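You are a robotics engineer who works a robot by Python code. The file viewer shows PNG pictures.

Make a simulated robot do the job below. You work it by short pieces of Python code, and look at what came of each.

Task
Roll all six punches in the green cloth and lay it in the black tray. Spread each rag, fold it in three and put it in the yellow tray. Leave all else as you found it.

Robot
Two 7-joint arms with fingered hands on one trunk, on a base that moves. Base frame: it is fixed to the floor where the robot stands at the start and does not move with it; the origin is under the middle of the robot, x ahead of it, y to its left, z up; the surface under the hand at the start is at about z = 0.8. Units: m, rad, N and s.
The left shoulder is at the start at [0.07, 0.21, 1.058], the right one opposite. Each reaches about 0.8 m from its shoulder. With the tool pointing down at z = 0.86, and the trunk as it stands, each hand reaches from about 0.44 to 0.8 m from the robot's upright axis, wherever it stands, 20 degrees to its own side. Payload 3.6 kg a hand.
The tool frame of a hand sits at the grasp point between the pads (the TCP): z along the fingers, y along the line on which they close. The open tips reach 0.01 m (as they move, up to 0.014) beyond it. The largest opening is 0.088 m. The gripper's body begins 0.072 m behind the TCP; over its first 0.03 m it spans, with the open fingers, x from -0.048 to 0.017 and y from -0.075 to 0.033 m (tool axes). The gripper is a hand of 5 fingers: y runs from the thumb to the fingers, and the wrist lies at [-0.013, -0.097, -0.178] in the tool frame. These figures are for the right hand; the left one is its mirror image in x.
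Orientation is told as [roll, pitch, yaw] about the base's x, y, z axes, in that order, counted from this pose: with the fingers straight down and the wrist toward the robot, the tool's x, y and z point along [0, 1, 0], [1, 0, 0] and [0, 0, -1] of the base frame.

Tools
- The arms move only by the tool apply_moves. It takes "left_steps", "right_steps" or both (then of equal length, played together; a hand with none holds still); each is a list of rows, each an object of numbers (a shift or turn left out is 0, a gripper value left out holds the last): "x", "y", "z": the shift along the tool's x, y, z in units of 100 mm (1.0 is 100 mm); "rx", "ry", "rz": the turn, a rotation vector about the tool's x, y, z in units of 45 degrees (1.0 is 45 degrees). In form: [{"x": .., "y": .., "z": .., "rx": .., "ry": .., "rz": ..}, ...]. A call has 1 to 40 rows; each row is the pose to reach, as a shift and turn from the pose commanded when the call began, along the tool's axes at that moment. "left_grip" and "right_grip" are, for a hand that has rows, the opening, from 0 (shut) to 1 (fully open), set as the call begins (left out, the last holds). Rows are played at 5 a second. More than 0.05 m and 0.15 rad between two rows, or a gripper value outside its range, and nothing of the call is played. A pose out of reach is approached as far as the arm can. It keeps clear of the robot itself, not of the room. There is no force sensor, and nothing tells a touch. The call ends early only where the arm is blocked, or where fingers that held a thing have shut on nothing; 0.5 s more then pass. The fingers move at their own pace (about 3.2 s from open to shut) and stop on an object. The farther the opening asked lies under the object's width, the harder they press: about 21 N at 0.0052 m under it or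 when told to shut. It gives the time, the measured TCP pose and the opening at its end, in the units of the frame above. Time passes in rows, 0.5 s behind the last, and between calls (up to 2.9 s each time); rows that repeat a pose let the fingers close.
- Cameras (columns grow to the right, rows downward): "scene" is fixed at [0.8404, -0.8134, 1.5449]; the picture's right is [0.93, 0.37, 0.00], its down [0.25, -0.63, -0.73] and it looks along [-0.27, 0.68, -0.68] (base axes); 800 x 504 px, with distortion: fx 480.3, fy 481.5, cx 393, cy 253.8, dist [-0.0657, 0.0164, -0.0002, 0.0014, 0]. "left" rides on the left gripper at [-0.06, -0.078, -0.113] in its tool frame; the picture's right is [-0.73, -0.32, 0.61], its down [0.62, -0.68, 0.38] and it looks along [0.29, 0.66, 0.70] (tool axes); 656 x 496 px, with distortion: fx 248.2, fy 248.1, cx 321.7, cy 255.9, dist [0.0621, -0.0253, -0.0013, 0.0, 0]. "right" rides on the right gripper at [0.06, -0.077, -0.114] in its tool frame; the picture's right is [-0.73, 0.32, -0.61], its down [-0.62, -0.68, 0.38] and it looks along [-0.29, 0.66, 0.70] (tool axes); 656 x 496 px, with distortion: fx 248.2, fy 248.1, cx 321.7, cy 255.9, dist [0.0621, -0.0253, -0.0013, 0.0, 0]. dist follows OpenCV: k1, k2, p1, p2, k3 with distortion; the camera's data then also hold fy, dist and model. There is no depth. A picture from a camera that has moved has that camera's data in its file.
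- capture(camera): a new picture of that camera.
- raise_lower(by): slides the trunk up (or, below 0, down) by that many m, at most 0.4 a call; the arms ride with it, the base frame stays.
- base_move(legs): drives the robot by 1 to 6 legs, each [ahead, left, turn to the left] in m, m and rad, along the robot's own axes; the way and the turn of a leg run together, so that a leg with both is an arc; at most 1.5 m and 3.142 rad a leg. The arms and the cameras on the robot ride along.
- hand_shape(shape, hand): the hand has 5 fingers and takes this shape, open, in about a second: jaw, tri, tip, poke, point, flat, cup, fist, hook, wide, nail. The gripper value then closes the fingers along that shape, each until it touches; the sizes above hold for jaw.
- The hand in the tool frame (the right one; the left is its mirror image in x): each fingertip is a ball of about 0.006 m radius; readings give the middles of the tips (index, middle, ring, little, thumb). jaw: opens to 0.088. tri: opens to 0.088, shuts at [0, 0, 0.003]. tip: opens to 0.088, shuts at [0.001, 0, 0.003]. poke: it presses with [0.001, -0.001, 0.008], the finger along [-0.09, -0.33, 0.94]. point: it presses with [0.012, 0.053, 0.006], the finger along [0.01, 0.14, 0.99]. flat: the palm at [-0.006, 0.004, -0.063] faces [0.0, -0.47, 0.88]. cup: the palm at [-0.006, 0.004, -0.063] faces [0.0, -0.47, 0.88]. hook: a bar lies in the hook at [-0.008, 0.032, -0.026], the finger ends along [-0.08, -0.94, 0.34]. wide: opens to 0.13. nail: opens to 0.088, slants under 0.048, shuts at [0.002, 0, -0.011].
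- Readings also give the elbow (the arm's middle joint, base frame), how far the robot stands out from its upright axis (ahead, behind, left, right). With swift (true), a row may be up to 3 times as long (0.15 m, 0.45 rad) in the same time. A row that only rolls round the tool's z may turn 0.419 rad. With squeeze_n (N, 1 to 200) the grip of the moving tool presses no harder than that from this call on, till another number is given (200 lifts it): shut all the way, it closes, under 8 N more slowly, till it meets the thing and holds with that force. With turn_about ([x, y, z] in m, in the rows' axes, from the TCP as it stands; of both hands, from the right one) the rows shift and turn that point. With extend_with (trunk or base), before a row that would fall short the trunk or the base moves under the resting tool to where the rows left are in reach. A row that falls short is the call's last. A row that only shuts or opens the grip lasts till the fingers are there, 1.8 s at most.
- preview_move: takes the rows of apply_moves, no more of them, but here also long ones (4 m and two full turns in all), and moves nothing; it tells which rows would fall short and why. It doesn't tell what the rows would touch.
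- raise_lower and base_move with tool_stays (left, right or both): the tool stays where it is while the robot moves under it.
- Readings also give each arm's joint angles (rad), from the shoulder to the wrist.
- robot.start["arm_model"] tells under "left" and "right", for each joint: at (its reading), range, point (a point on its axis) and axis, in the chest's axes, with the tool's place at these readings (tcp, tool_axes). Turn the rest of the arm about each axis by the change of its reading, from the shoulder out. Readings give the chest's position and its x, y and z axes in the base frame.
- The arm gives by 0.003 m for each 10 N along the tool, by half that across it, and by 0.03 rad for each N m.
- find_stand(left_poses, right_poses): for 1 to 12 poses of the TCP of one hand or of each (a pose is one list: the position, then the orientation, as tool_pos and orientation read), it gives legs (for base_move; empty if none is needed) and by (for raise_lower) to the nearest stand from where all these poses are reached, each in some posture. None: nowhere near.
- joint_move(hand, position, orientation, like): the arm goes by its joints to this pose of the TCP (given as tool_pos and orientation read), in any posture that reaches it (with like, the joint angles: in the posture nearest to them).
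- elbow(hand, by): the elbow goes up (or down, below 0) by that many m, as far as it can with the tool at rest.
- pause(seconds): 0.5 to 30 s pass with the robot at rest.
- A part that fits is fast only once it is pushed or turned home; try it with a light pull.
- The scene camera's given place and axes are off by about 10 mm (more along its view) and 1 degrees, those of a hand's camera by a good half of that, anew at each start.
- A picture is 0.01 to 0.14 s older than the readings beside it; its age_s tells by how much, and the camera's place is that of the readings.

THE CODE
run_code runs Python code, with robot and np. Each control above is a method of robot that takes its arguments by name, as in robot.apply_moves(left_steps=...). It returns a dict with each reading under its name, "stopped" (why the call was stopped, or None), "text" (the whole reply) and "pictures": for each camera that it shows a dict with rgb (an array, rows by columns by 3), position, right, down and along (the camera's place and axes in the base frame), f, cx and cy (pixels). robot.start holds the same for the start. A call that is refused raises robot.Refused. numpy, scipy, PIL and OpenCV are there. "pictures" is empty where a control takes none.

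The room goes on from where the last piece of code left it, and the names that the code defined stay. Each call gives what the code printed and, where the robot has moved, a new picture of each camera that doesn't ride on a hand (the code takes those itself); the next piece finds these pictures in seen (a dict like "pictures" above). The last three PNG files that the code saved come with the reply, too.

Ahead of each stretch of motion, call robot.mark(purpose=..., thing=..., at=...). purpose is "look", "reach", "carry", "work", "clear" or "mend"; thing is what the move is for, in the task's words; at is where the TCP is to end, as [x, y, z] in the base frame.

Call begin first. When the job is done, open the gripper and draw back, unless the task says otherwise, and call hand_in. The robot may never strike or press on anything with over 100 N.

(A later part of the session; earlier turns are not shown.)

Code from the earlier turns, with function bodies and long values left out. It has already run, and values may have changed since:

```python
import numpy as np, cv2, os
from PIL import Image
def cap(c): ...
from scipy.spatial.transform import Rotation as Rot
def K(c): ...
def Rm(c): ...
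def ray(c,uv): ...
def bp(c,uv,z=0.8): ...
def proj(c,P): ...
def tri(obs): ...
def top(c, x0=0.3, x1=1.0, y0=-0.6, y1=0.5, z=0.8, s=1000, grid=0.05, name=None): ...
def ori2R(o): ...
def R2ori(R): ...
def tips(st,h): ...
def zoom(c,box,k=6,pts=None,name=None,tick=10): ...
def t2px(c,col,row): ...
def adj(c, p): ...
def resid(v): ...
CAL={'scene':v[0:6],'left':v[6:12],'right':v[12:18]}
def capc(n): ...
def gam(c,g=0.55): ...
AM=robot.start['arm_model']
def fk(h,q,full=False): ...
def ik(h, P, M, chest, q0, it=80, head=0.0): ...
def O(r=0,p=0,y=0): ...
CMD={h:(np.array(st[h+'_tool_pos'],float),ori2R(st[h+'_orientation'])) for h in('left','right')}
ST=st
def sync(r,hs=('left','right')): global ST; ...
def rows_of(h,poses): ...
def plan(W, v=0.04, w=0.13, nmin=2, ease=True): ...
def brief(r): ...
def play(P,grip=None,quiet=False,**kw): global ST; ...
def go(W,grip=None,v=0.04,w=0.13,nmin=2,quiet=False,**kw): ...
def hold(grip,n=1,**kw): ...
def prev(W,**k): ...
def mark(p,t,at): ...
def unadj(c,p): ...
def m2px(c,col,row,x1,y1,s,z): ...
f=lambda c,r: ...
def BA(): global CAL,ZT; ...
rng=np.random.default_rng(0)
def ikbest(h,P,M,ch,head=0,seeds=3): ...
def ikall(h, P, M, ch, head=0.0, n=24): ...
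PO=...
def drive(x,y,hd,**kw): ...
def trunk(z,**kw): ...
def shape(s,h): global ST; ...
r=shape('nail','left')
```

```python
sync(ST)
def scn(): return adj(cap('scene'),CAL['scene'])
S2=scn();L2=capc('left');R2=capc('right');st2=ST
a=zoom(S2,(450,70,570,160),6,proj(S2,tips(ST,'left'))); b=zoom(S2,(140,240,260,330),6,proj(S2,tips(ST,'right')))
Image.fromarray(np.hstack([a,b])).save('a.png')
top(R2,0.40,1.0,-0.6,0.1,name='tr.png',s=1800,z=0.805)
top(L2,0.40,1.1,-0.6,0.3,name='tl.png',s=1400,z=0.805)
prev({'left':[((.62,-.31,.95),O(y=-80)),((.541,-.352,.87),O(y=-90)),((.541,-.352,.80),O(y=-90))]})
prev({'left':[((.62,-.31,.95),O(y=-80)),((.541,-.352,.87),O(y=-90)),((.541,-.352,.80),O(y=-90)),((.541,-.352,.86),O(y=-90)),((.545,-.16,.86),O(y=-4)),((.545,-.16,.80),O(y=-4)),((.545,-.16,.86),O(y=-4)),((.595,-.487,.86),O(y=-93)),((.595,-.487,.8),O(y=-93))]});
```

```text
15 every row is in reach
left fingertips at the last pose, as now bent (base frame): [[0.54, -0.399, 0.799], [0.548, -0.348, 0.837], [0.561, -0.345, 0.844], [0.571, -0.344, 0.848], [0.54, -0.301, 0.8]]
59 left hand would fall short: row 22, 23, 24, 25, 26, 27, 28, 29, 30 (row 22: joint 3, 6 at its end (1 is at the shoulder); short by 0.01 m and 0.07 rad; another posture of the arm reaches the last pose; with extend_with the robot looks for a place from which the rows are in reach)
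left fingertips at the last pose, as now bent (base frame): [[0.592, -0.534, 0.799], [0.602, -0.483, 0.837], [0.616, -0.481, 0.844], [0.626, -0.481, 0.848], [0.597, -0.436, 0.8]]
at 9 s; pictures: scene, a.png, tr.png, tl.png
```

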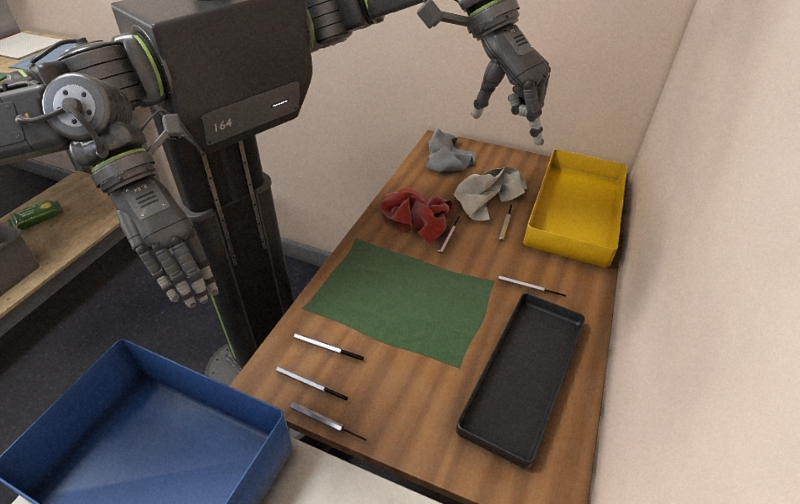

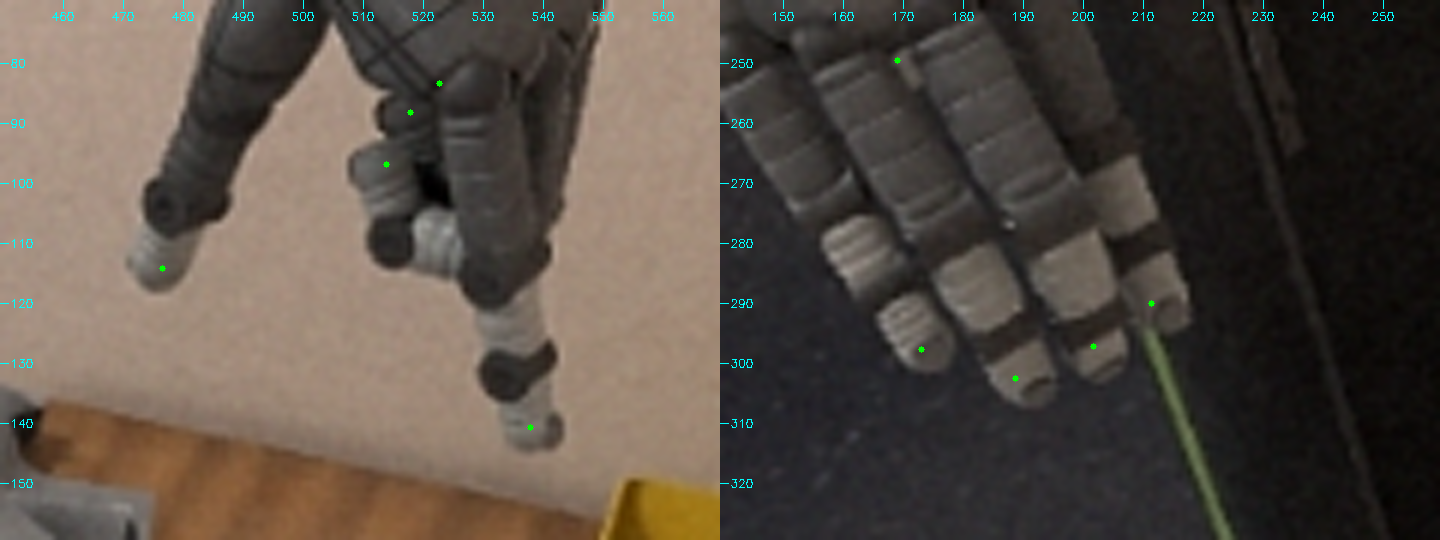

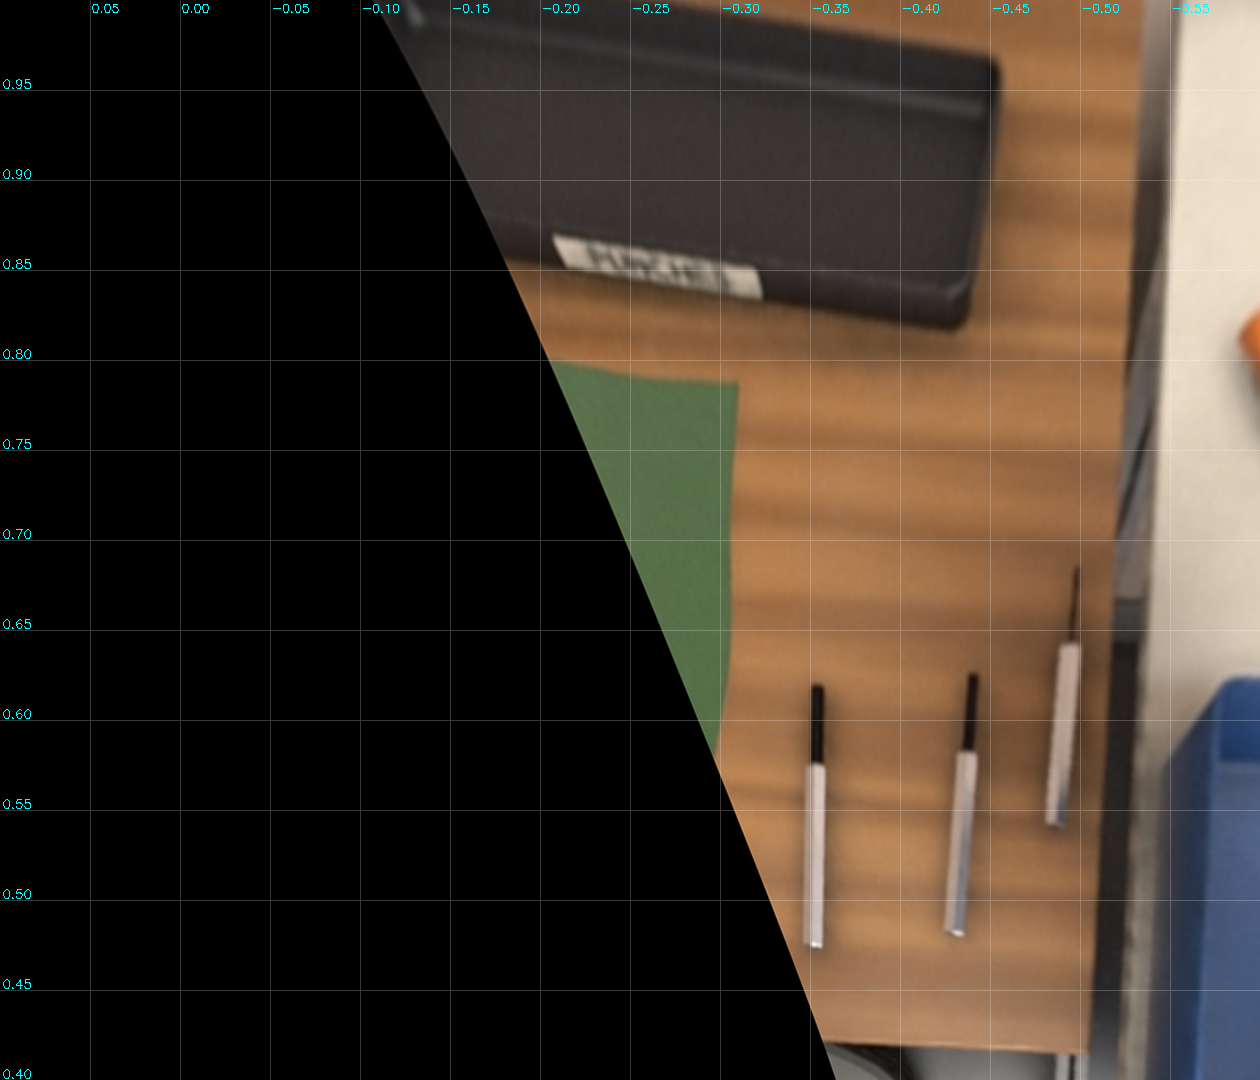

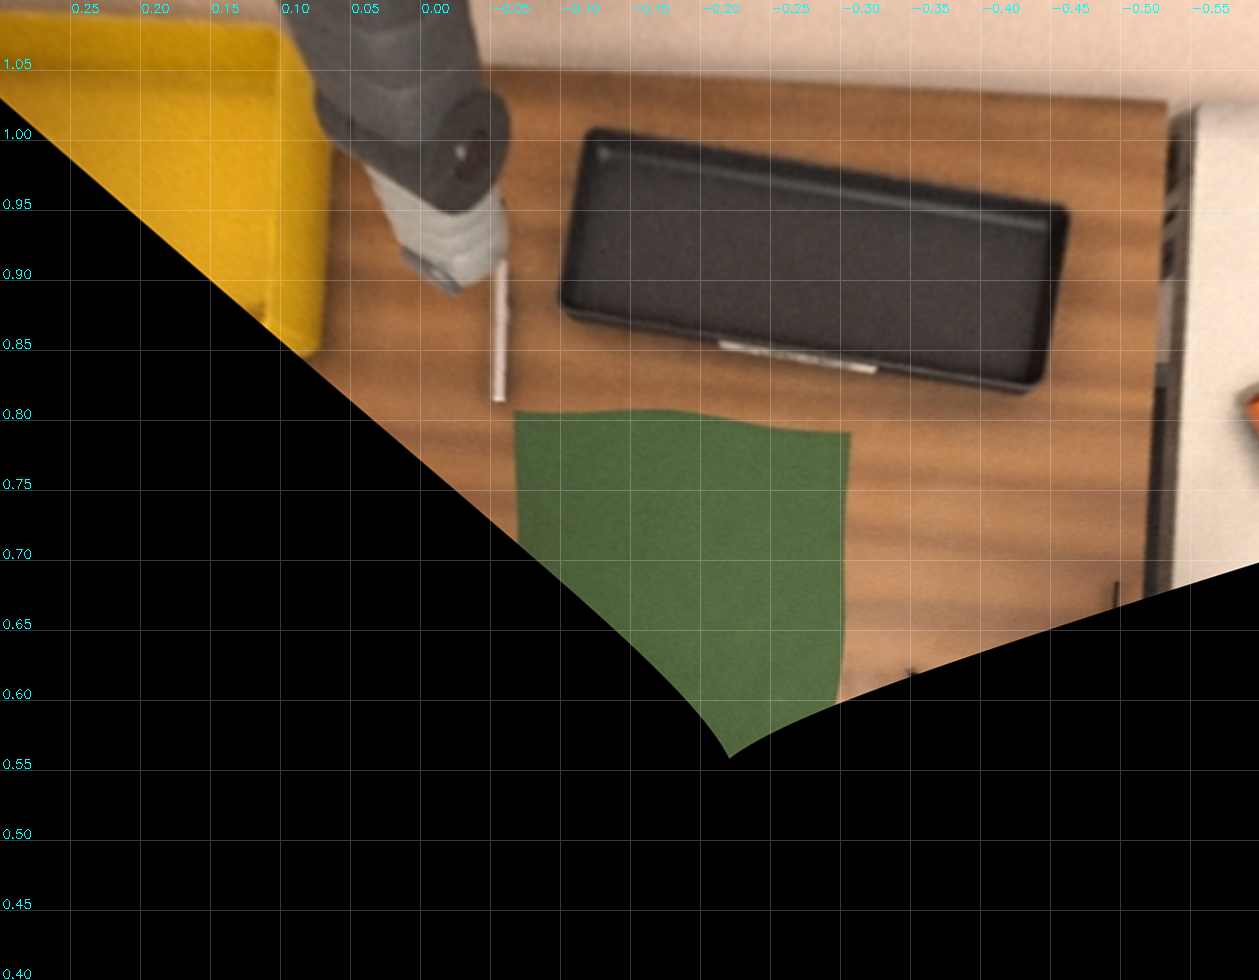

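```python
def family(h,P,M,ch=None,head=None,n=60):
    ch=np.array(ST['chest position']) if ch is None else np.array(ch); head=ST['robot x, y, heading'][2] if head is None else np.radians(head)
    rg=np.array(AM[h]['range']);out=[]
    for k in range(n):
        s=np.array([rng.uniform(-.5,2.2),rng.uniform(-.2,1.5),rng.uniform(-2.2,1.),rng.uniform(.8,2.2),rng.uniform(0,2.2),rng.uniform(-1.3,0),rng.uniform(-2,2)])
        q,e=ik(h,P,M,ch,s,it=40,head=head)
        if e<1e-3 and q[5]<0.3 and q[4]>-1:
            el=Rot.from_euler('z',head).apply(fk(h,q,True)[2][3])+ch
            out.append((el[2],el,q,np.minimum(q-rg[:,0],rg[:,1]-q).min()))
    out.sort(key=lambda a:a[0]);last=-1
    for z,el,q,m in out:
        if z-last>.025: print('  el',np.round(el,2),'q',np.round(q,2),'m %.2f'%m);last=z
for P,o in [((.545,-.16,.80),O(y=-4)),((.545,-.16,.86),O(y=-4)),((.541,-.352,.8),O(y=-90))]:
    print(P);family('left',P,o)
for o in (O(0,-10,-4),O(0,-15,-4),O(-10,0,-4),O(-20,0,-4)):
    prev({'left':[((.541,-.352,.87),O(y=-90)),((.541,-.352,.80),O(y=-90)),((.541,-.352,.84),O(y=-90)),((.545,-.15,.84),o),((.545,-.15,.80),o)]})
```

```text
(0.545, -0.16, 0.8)
  el [0.34 0.13 0.98] q [-0.35  0.26 -0.71  2.09 -0.61 -1.38  1.14] m 0.04
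  el [0.22 0.04 1.01] q [-0.61 -0.2  -0.36  2.09 -0.74 -1.02  0.68] m 0.20
(0.545, -0.16, 0.86)
  el [0.27 0.09 0.99] q [-0.49  0.03 -0.56  2.28 -0.7  -1.38  0.79] m 0.03
  el [0.21 0.02 1.02] q [-0.64 -0.26 -0.41  2.28 -0.76 -1.16  0.53] m 0.14
(0.541, -0.352, 0.8)
  el [ 0.41 -0.    0.97] q [ 0.05 -0.03 -0.62  1.65  0.33 -1.15 -0.56] m 0.26
  el [0.53 0.04 1.  ] q [ 0.41  0.27 -1.13  1.65  0.51 -0.95 -0.05] m 0.47
  el [0.57 0.03 1.03] q [ 0.6   0.33 -1.38  1.65  0.55 -0.84  0.18] m 0.57
  el [0.6  0.02 1.05] q [ 0.75  0.34 -1.56  1.65  0.56 -0.76  0.35] m 0.65
  el [0.62 0.01 1.08] q [ 0.88  0.33 -1.73  1.65  0.55 -0.69  0.52] m 0.72
  el [ 0.64 -0.    1.1 ] q [ 1.01  0.31 -1.89  1.65  0.52 -0.63  0.7 ] m 0.68
  el [ 0.66 -0.04  1.15] q [ 1.21  0.21 -2.15  1.65  0.41 -0.53  1.06] m 0.42
37 every row is in reach
left fingertips at the last pose, as now bent (base frame): [[0.592, -0.152, 0.807], [0.536, -0.14, 0.835], [0.532, -0.127, 0.842], [0.531, -0.117, 0.845], [0.495, -0.146, 0.791]]
38 every row is in reach
left fingertips at the last pose, as now bent (base frame): [[0.591, -0.152, 0.811], [0.533, -0.14, 0.834], [0.529, -0.127, 0.84], [0.527, -0.117, 0.844], [0.496, -0.146, 0.787]]
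37 every row is in reach
left fingertips at the last pose, as now bent (base frame): [[0.592, -0.153, 0.799], [0.542, -0.135, 0.834], [0.54, -0.121, 0.839], [0.54, -0.11, 0.841], [0.494, -0.146, 0.799]]
38 every row is in reach
left fingertips at the last pose, as now bent (base frame): [[0.592, -0.153, 0.799], [0.543, -0.129, 0.832], [0.541, -0.114, 0.834], [0.54, -0.103, 0.834], [0.494, -0.146, 0.799]]
at 9 s; pictures: scene
```

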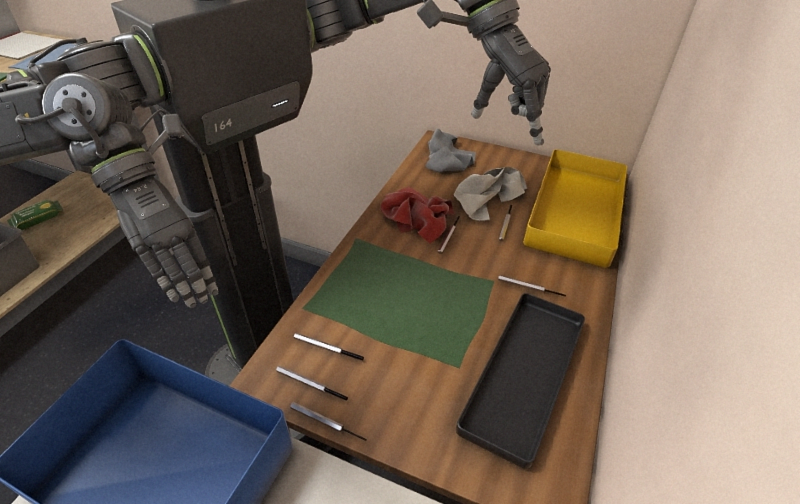

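```python
mark('reach','punch',(.540,-.352,.80))
r=go({'left':[((.60,-.33,.96),O(y=-80)),((.540,-.352,.845),O(y=-90.5))]},{'left':.26})
print(r['left_fingertips'])
def look(h,c,z=0.805,half=0.1,s=5000,name='a.png',grid=0.01):
    C=capc(h); im=top(C,c[0]-half,c[0]+half,c[1]-half,c[1]+half,z=z,s=s,grid=grid,name=name); return C
C=look('left',(.55,-.352));Image.fromarray(C['rgb']).save('b.png');print(tips(r,'left'))
```

```text
t=13.4 stopped=None
 l [ 0.5391 -0.3513  0.8458] ori[  0.2   0.  -90.3] w=0.0232 el[ 0.67 -0.02  1.16] q[ 1.24  0.29 -2.03  1.8   0.52 -0.65  0.93]
 r [ 0.4751 -0.5276  1.1473] ori[  0.1   0.1 -25.1] w=0.0876 el[ 0.13 -0.64  1.29] q[ 1.98  1.48 -1.74  2.52  1.23 -1.36  1.07] 
 chest [0.2349, -0.1223, 1.2705] base [0.2336, -0.1206, -0.435]
[[-0.0024, 0.017, -0.0112], [0.0083, -0.0035, -0.0384], [0.0209, -0.0062, -0.0467], [0.0301, -0.007, -0.0523], [-0.0014, -0.018, -0.0121]]
[[ 0.5366 -0.3683  0.857 ]
 [ 0.5473 -0.3478  0.8842]
 [ 0.5599 -0.3452  0.8926]
 [ 0.5691 -0.3445  0.8982]
 [ 0.5378 -0.3333  0.8579]]
at 13 s; pictures: scene, a.png, b.png
```

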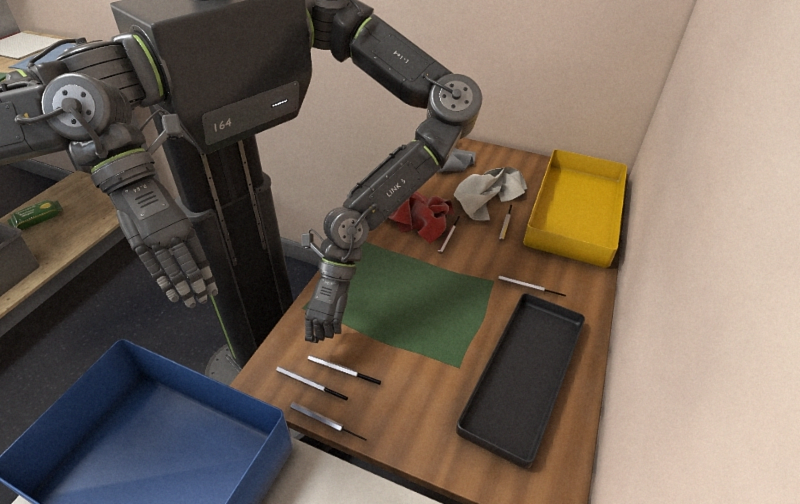

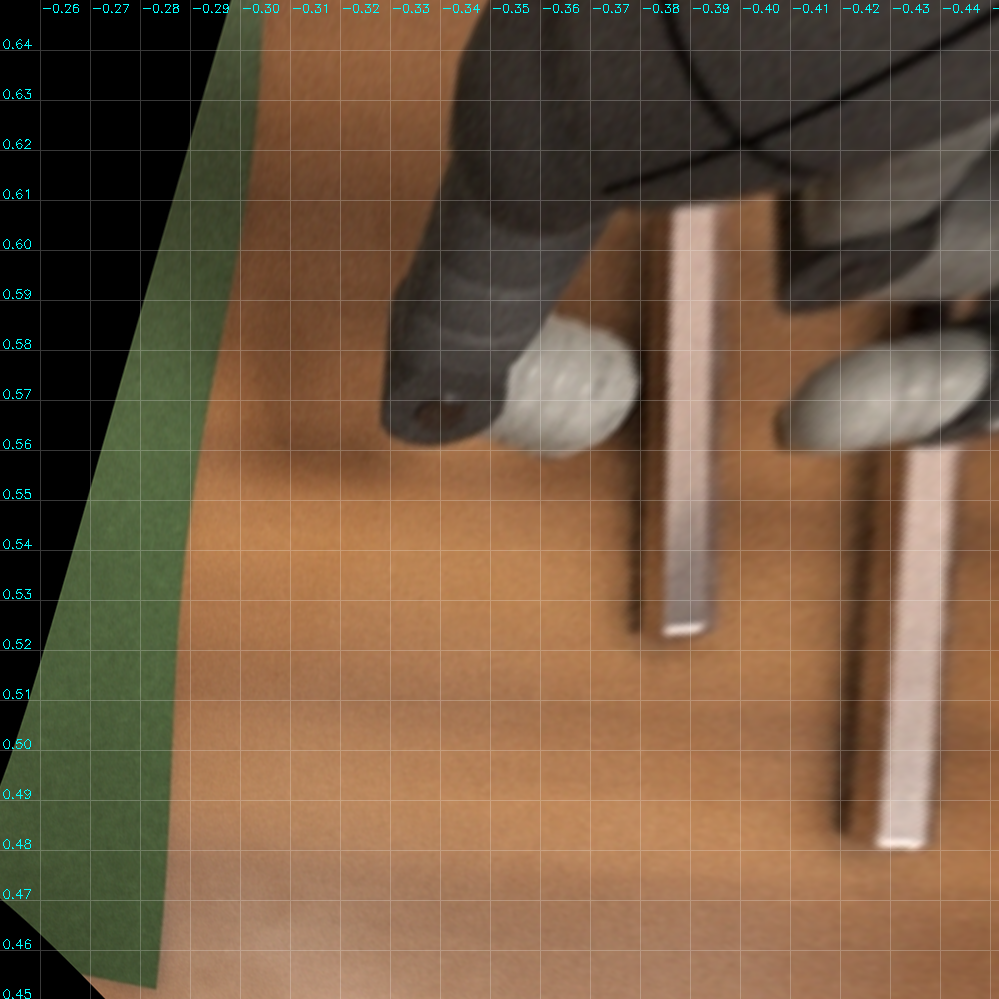

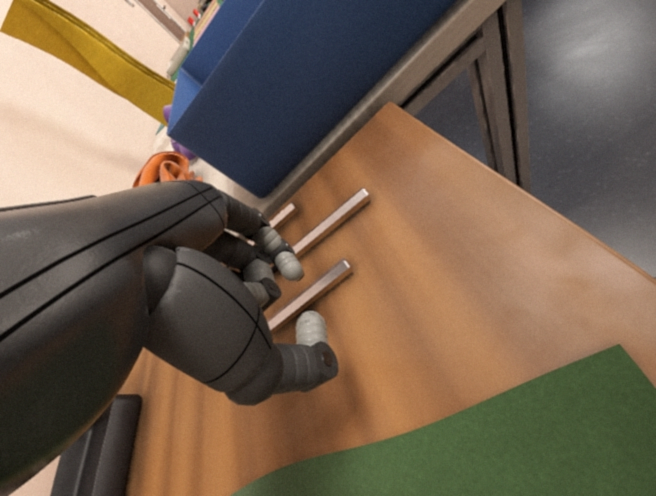

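```python
Rr=capc('right');Sx=scn()
a=top(Rr,0.45,0.72,-0.52,-0.29,z=.805,s=3000,grid=.02);b=top(Sx,0.45,0.72,-0.52,-0.29,z=.805,s=3000,grid=.02)
Image.fromarray(np.hstack([a,b])).save('a.png')
top(Sx,0.38,1.08,-0.6,0.55,name='ts.png',s=1200,z=.805);
```

```text
at 13 s; pictures: a.png, ts.png
```

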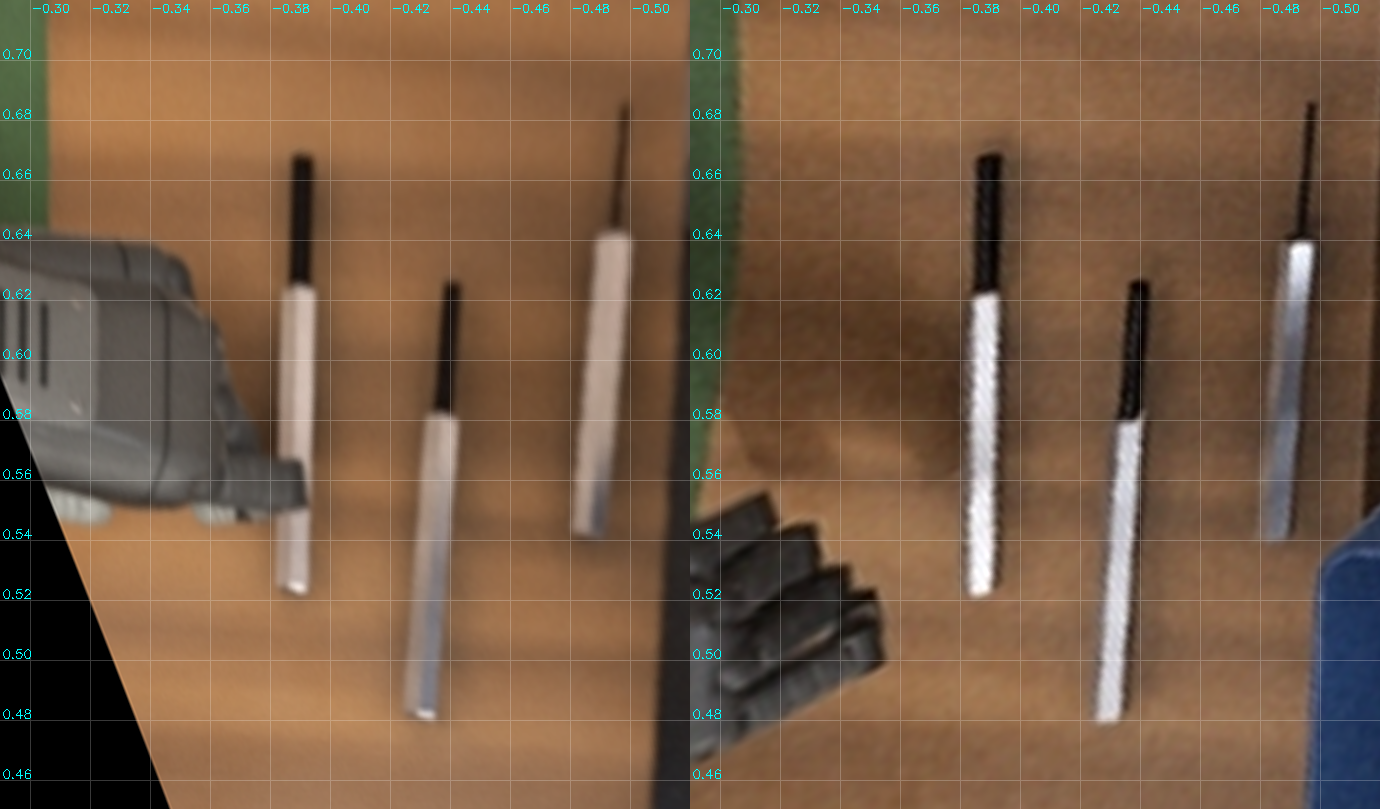

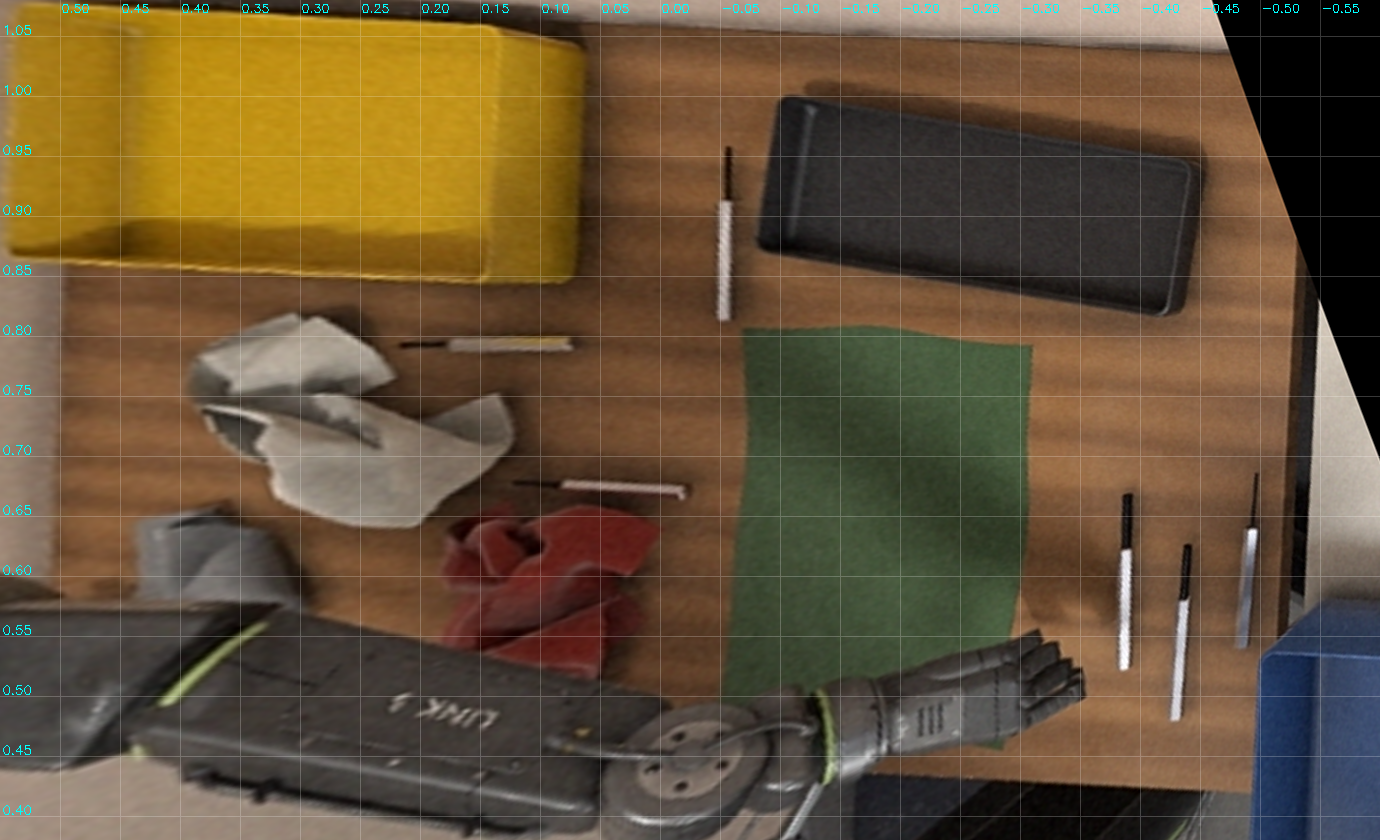

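```python
NAIL=np.array([-0.002,-0.0005,-0.0117])
def tcp_for(p,M,off=NAIL): return np.array(p,float)-M@off
def pick(p,yaw,zt=0.8052):
    M=O(y=yaw);t=tcp_for([p[0],p[1],zt],M)
    mark('reach','punch',t)
    go({'left':[(t+[0,0,.022],M),(t,M,.012)]},quiet=True)
    r=hold({'left':0},1,squeeze_n=5)
    print('shut',r['left_width'],r['left_tool_pos'],r['left_fingertips'][0],r['left_fingertips'][4])
    return t,M
t,M=pick((.585,-.3887),-91.3)
mark('carry','punch',(.56,-.16,.80))
r=go({'left':[(t+[0,0,.032],M,.008)]})
print(r['left_fingertips'])
C=capc('left');zoom(C,(200,180,440,420),4,name='a.png',tick=20);zoom(scn(),(260,290,420,450),6,name='b.png',tick=20);
```

```text
t=16.3 stopped=None
 l [ 0.5869 -0.3882  0.7949] ori[  0.1   0.1 -91.2] w=0.0087 el[ 0.65 -0.06  1.14] q[ 1.2   0.16 -2.08  1.41  0.75 -0.4   0.69]
 r [ 0.4752 -0.5275  1.1474] ori[  0.1   0.1 -25. ] w=0.0876 el[ 0.13 -0.64  1.29] q[ 1.98  1.48 -1.73  2.52  1.23 -1.36  1.07] 
 chest [0.2349, -0.1224, 1.2696] base [0.2336, -0.1206, -0.435]
shut 0.0087 [0.5869, -0.3882, 0.7949] [-0.0034, 0.0089, -0.0111] [-0.0022, -0.0123, -0.0121]
t=18.0 stopped=None
 l [ 0.5866 -0.3883  0.8264] ori[  0.1   0.1 -91.2] w=0.0070 el[ 0.66 -0.05  1.16] q[ 1.26  0.19 -2.06  1.52  0.78 -0.46  0.7 ]
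 r [ 0.4752 -0.5277  1.1473] ori[  0.1   0.1 -25. ] w=0.0876 el[ 0.13 -0.64  1.29] q[ 1.98  1.48 -1.73  2.52  1.23 -1.36  1.07] 
 chest [0.235, -0.1226, 1.2696] base [0.2336, -0.1206, -0.435]
[[-0.0027, 0.0085, -0.0114], [0.0072, -0.0023, -0.0476], [0.021, -0.005, -0.0527], [0.0315, -0.0063, -0.0586], [-0.0022, -0.0123, -0.0121]]
at 18 s; pictures: scene, a.png, b.png
```

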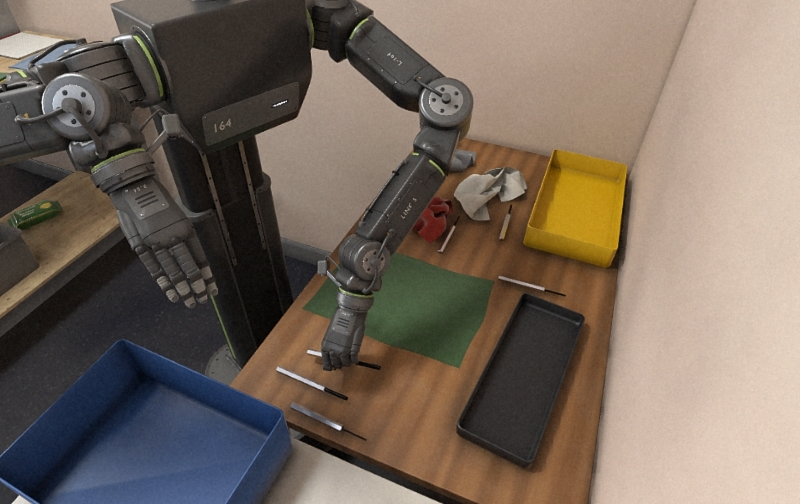

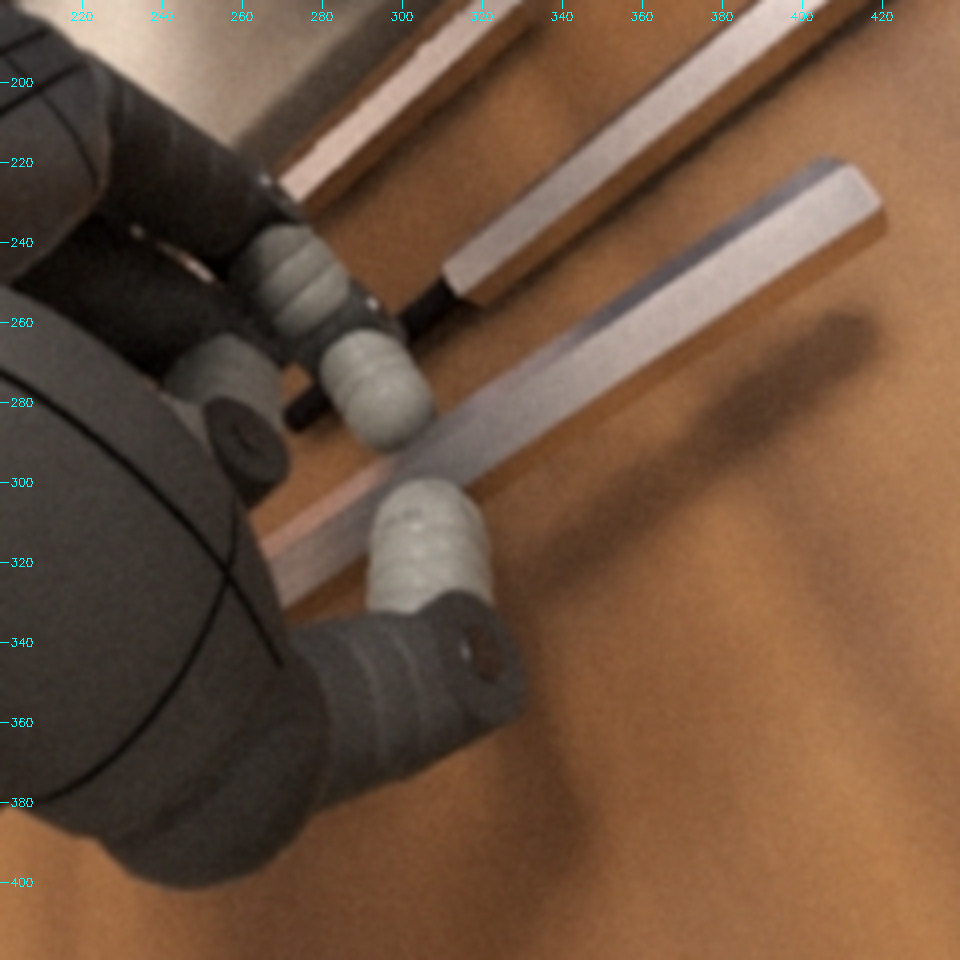

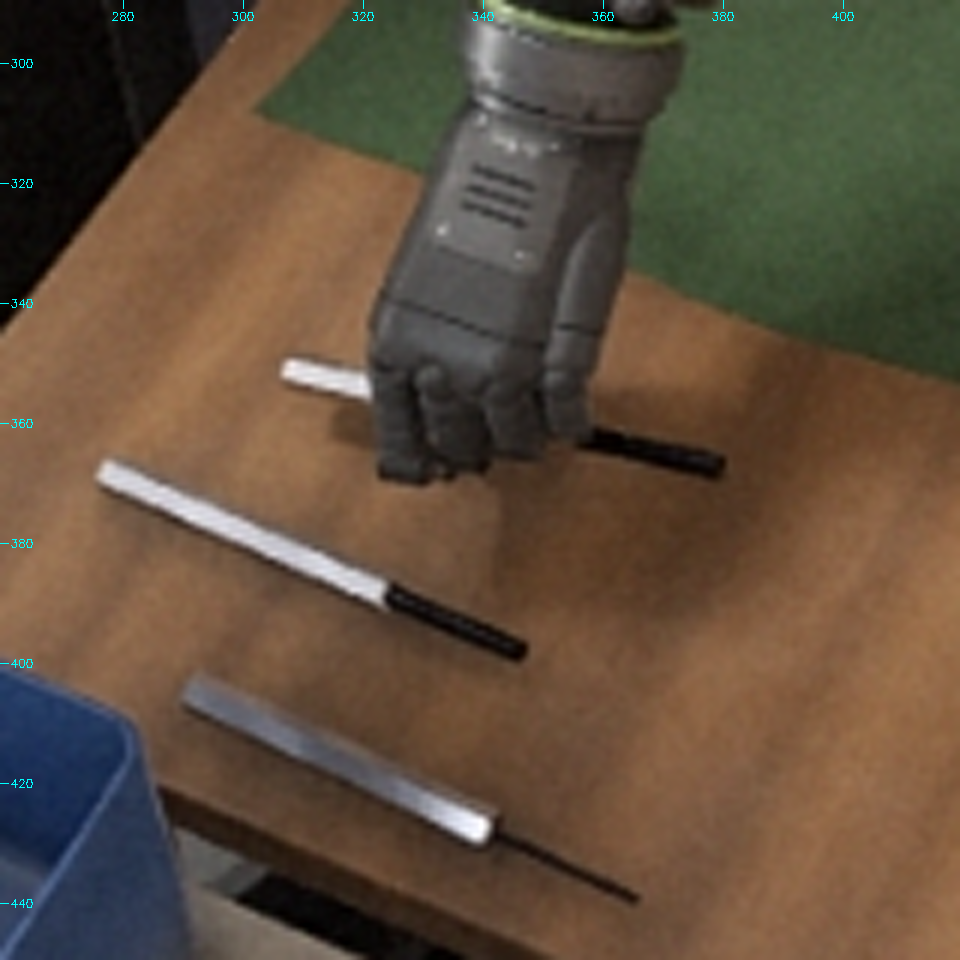

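```python
Sx=scn();Rr=capc('right')
print(tri([(Sx,(307.5,351)),(C,(413,230))]))
for z in (.83,.84,.85,.86): print(z,bp(Sx,(380,367),z))
zoom(Rr,(0,100,330,400),4,name='a.png',tick=20);
```

```text
(array([ 0.5242, -0.3862,  0.8229]), [array([0.4, 0.1]), array([ 0.7, -1.2])])
0.83 [ 0.6625 -0.375   0.83  ]
0.84 [ 0.665  -0.3812  0.84  ]
0.85 [ 0.6676 -0.3873  0.85  ]
0.86 [ 0.6701 -0.3935  0.86  ]
at 18 s; pictures: a.png
```

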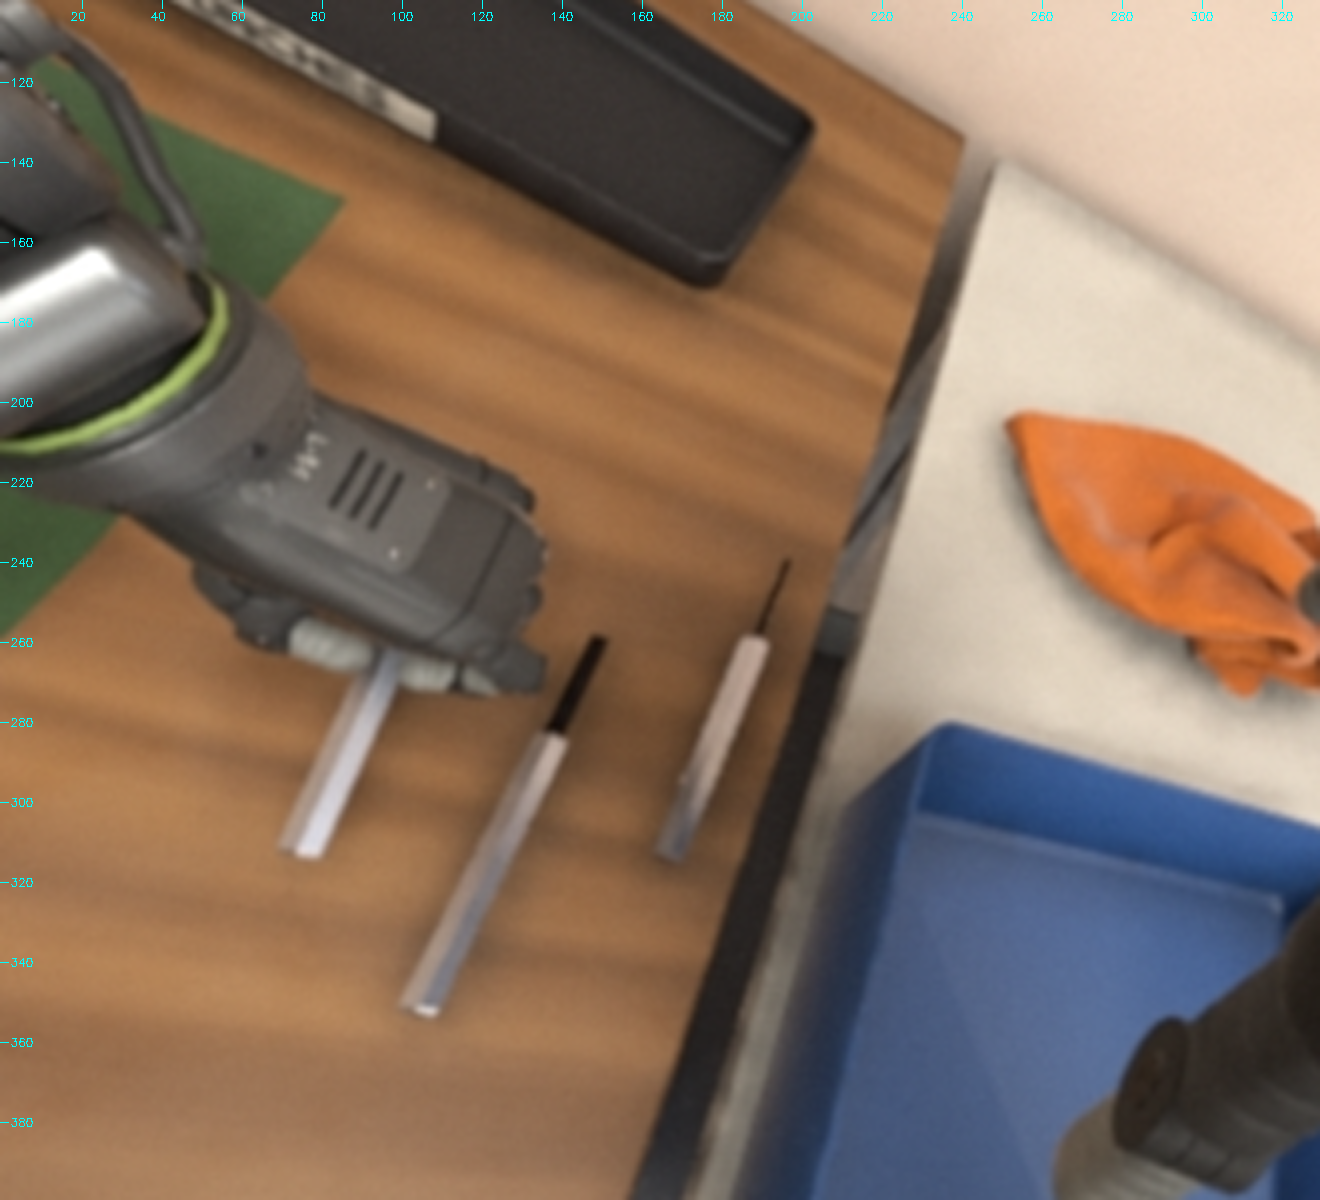

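```python
HOLD=np.array([-0.0025,-0.002,-0.0095])   # axis of a held punch in the tool frame
def place(p,zc,pitch=-12,yaw=-4.2,via=(),up=.035):
    M=O(0,pitch,yaw);t=tcp_for([p[0],p[1],zc],M,HOLD)
    mark('carry','punch',t)
    W=list(via)+[(t+[0,0,up],M),(t,M,.010)]
    r=go({'left':W},v=.035,quiet=True); print('held',r['left_width'],r['left_tool_pos'],np.round(r['left_joint angles'],2))
    return t,M
t,M=place((.574,-.180),.8075,via=[((.585,-.33,.85),O(0,-4,-62))])
C=capc('left');Image.fromarray(C['rgb']).save('a.png')
mark('clear','punch',t+[0,0,.04])
r=hold({'left':.24},1)
zoom(scn(),(280,220,440,380),6,name='b.png',tick=20);
```

```text
held 0.007 [0.5777, -0.1768, 0.7995] [-0.34  0.2  -0.7   1.98 -0.85 -1.23  1.22]
t=23.8 stopped=None
 l [ 0.5775 -0.1769  0.7997] ori[ -0.1 -11.9  -4.3] w=0.0215 el[0.33 0.12 0.98] q[-0.34  0.2  -0.7   1.99 -0.85 -1.23  1.22]
 r [ 0.475  -0.5277  1.1473] ori[  0.1   0.1 -25.1] w=0.0876 el[ 0.13 -0.64  1.29] q[ 1.98  1.48 -1.74  2.51  1.23 -1.36  1.07] 
 chest [0.2335, -0.1216, 1.2694] base [0.2336, -0.1206, -0.435]
at 24 s; pictures: scene, a.png, b.png
```

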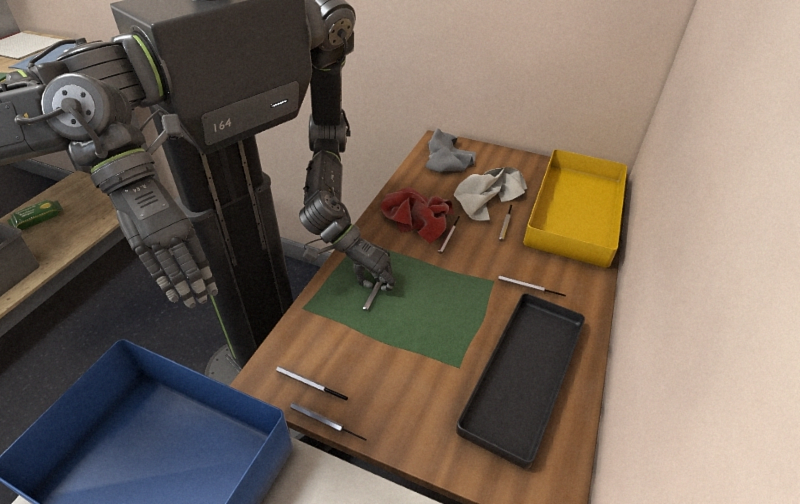

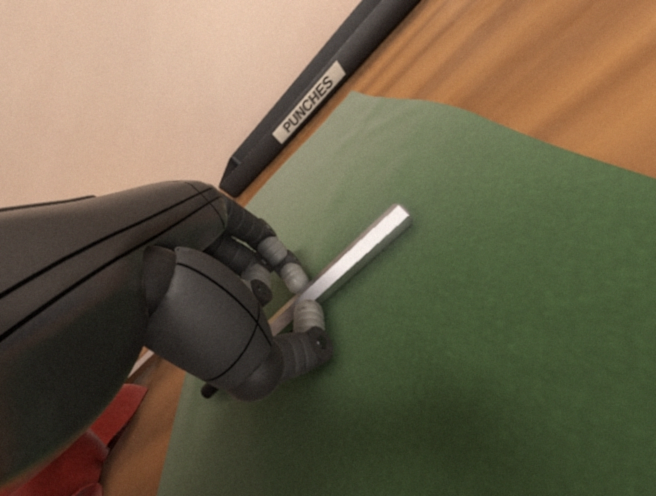

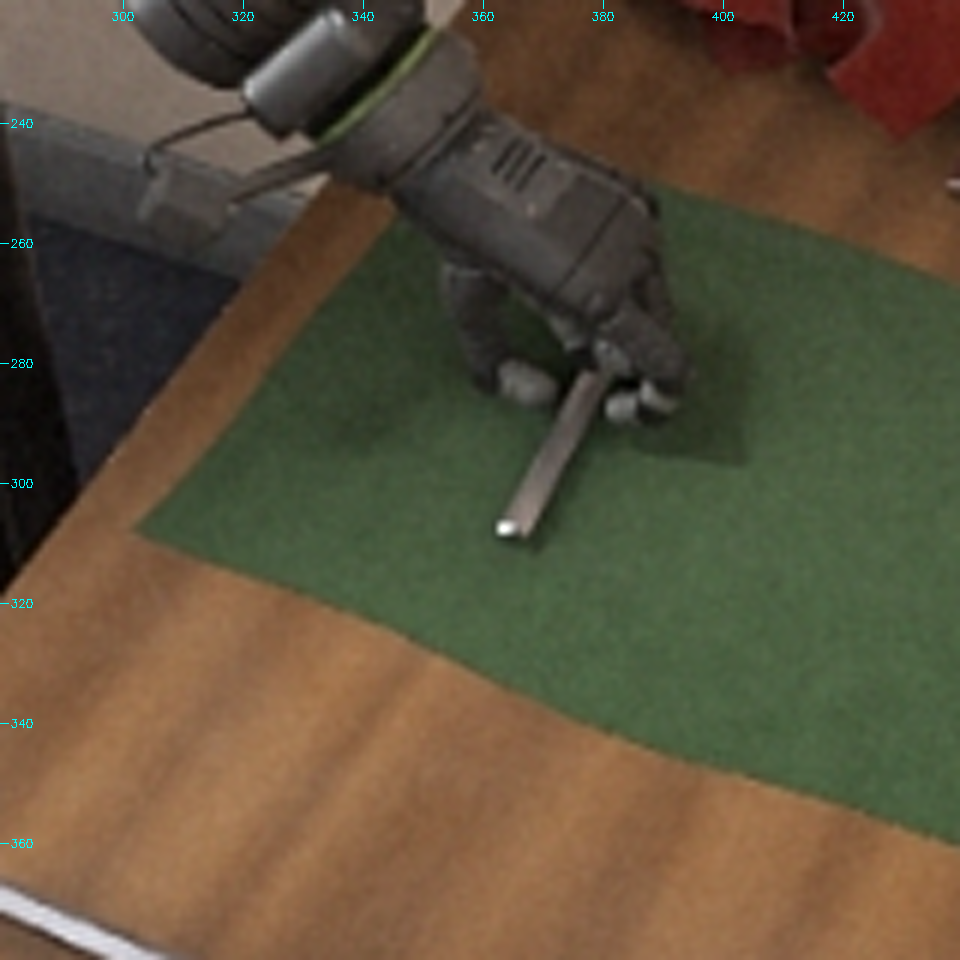

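```python
def hover(p,yaw,via=(),up=.03,zt=.8052):
    M=O(y=yaw);t=tcp_for([p[0],p[1],zt],M);mark('reach','punch',t)
    c,Mc=CMD['left']
    r=go({'left':[(c+[0,0,.035],Mc,.025)]+list(via)+[(t+[0,0,up],M)]},{'left':.26},quiet=True)
    C=capc('left');Sx=scn();ims=[]
    for cam in (C,Sx):
        im=top(cam,p[0]-.1,p[0]+.1,p[1]-.1,p[1]+.1,z=.805,s=3500,grid=.02)
        cv2.drawMarker(im,(350,350),(0,255,0),cv2.MARKER_CROSS,14,1);ims.append(im)
    Image.fromarray(np.hstack(ims)).save('a.png');return r
def pick(p,yaw,zt=0.8052):
    M=O(y=yaw);t=tcp_for([p[0],p[1],zt],M)
    go({'left':[(t,M,.012)]},quiet=True)
    r=hold({'left':0},1,squeeze_n=5,quiet=True)
    print('shut',r['left_width'],r['left_tool_pos'],r['left_fingertips'][0],r['left_fingertips'][4])
    if not .005<r['left_width']<.013: raise RuntimeError('odd grip')
    return t,M
def bundle(name='b.png',z=.806,cams=None):
    ims=[top(cam,.44,.64,-.30,-.04,z=z,s=2700,grid=.02) for cam in (cams or (capc('right'),scn()))]
    Image.fromarray(np.hstack(ims)).save(name)
pE=(.537,-.4335)
hover(pE,-94,via=[((.56,-.33,.85),O(0,-4,-62))]);bundle()
```

```text
at 28 s; pictures: scene, a.png, b.png
```

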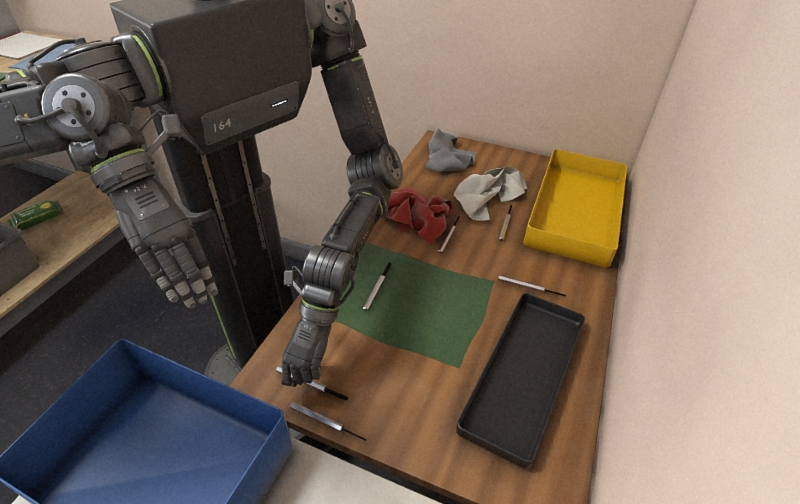

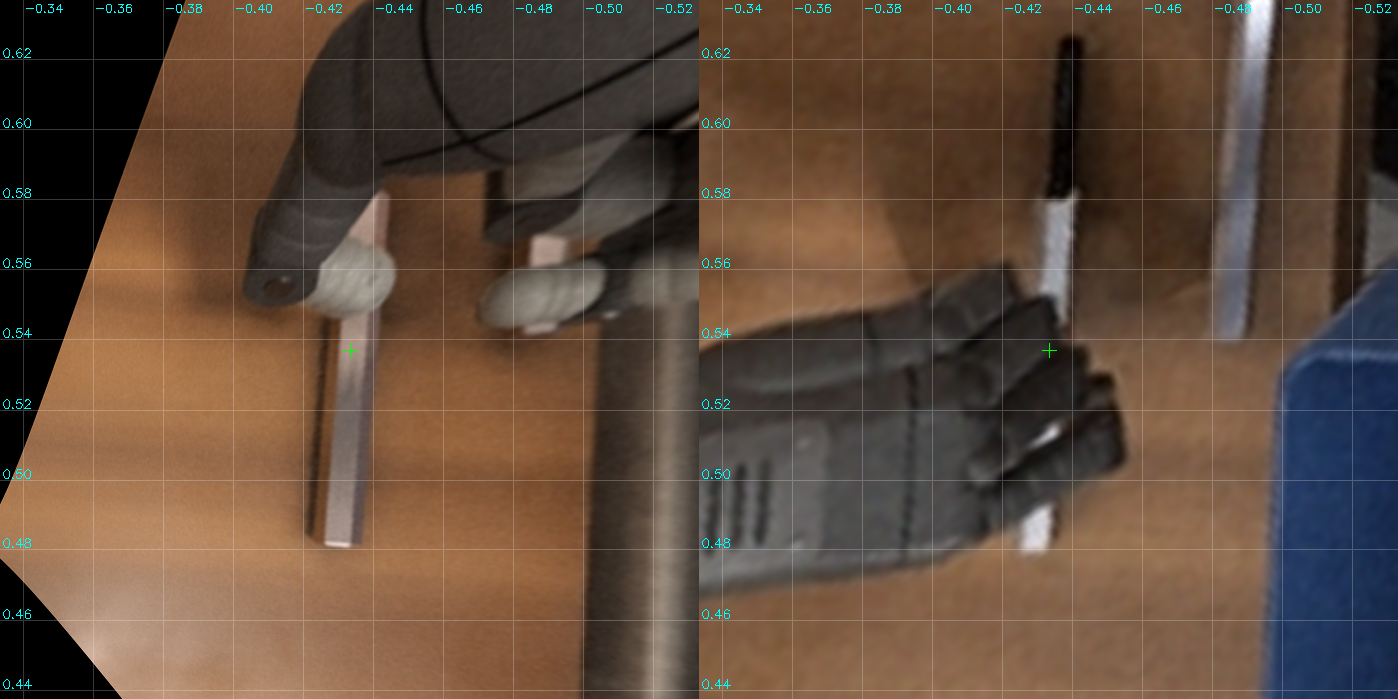

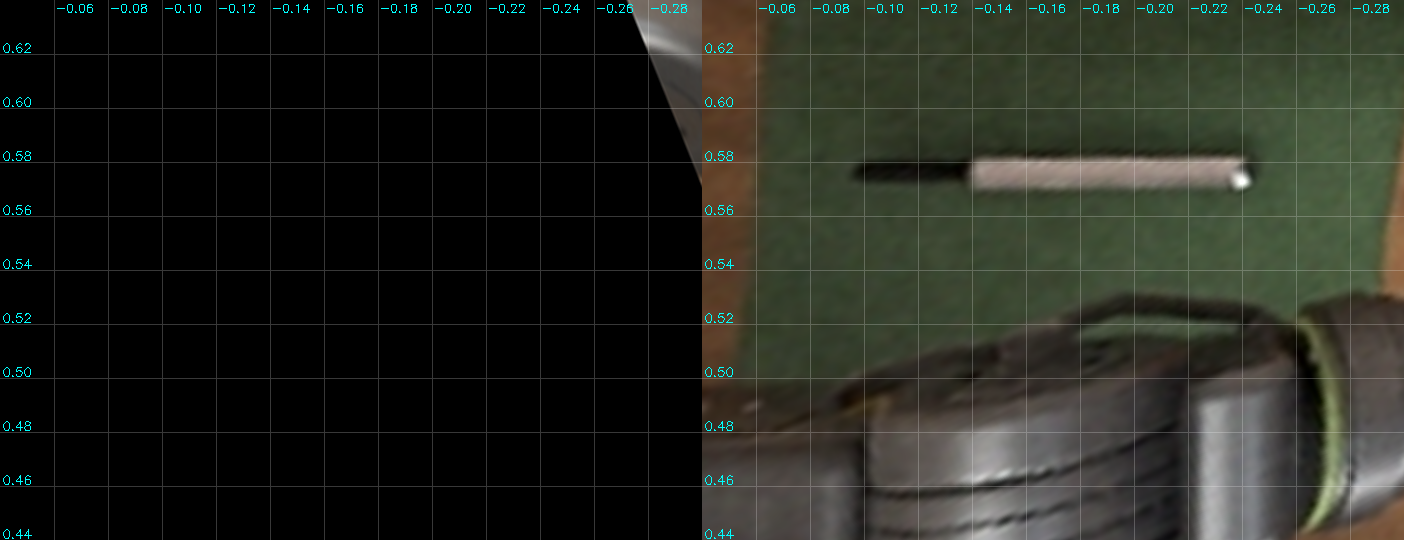

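```python
def carry(p,zc,pitch=-20,yaw=-2,via=(),lift=.03):
    M=O(0,pitch,yaw);t=tcp_for([p[0],p[1],zc],M,HOLD);mark('carry','punch',t)
    c,Mc=CMD['left']
    r=go({'left':[(c+[0,0,lift],Mc,.009)]+list(via)+[(t,M)]},v=.035,quiet=True);print('held',r['left_width'],r['left_tool_pos'])
    C=capc('left');Sx=scn()
    a=zoom(C,(180,170,450,430),3,tick=20);b=zoom(Sx,(320,220,430,330),7,tick=10)
    Image.fromarray(np.hstack([a[:770],b])).save('a.png');return C,Sx
pick(pE,-94)
C,Sx=carry((.563,-.183),.830,via=[((.56,-.33,.85),O(0,-6,-62)),((.565,-.20,.845),O(0,-18,-8))])
```

```text
shut 0.0087 [0.5382, -0.433, 0.7947] [-0.0035, 0.0081, -0.0108] [-0.0022, -0.0123, -0.012]
held 0.0061 [0.5673, -0.1797, 0.8223]
at 35 s; pictures: scene, a.png
```

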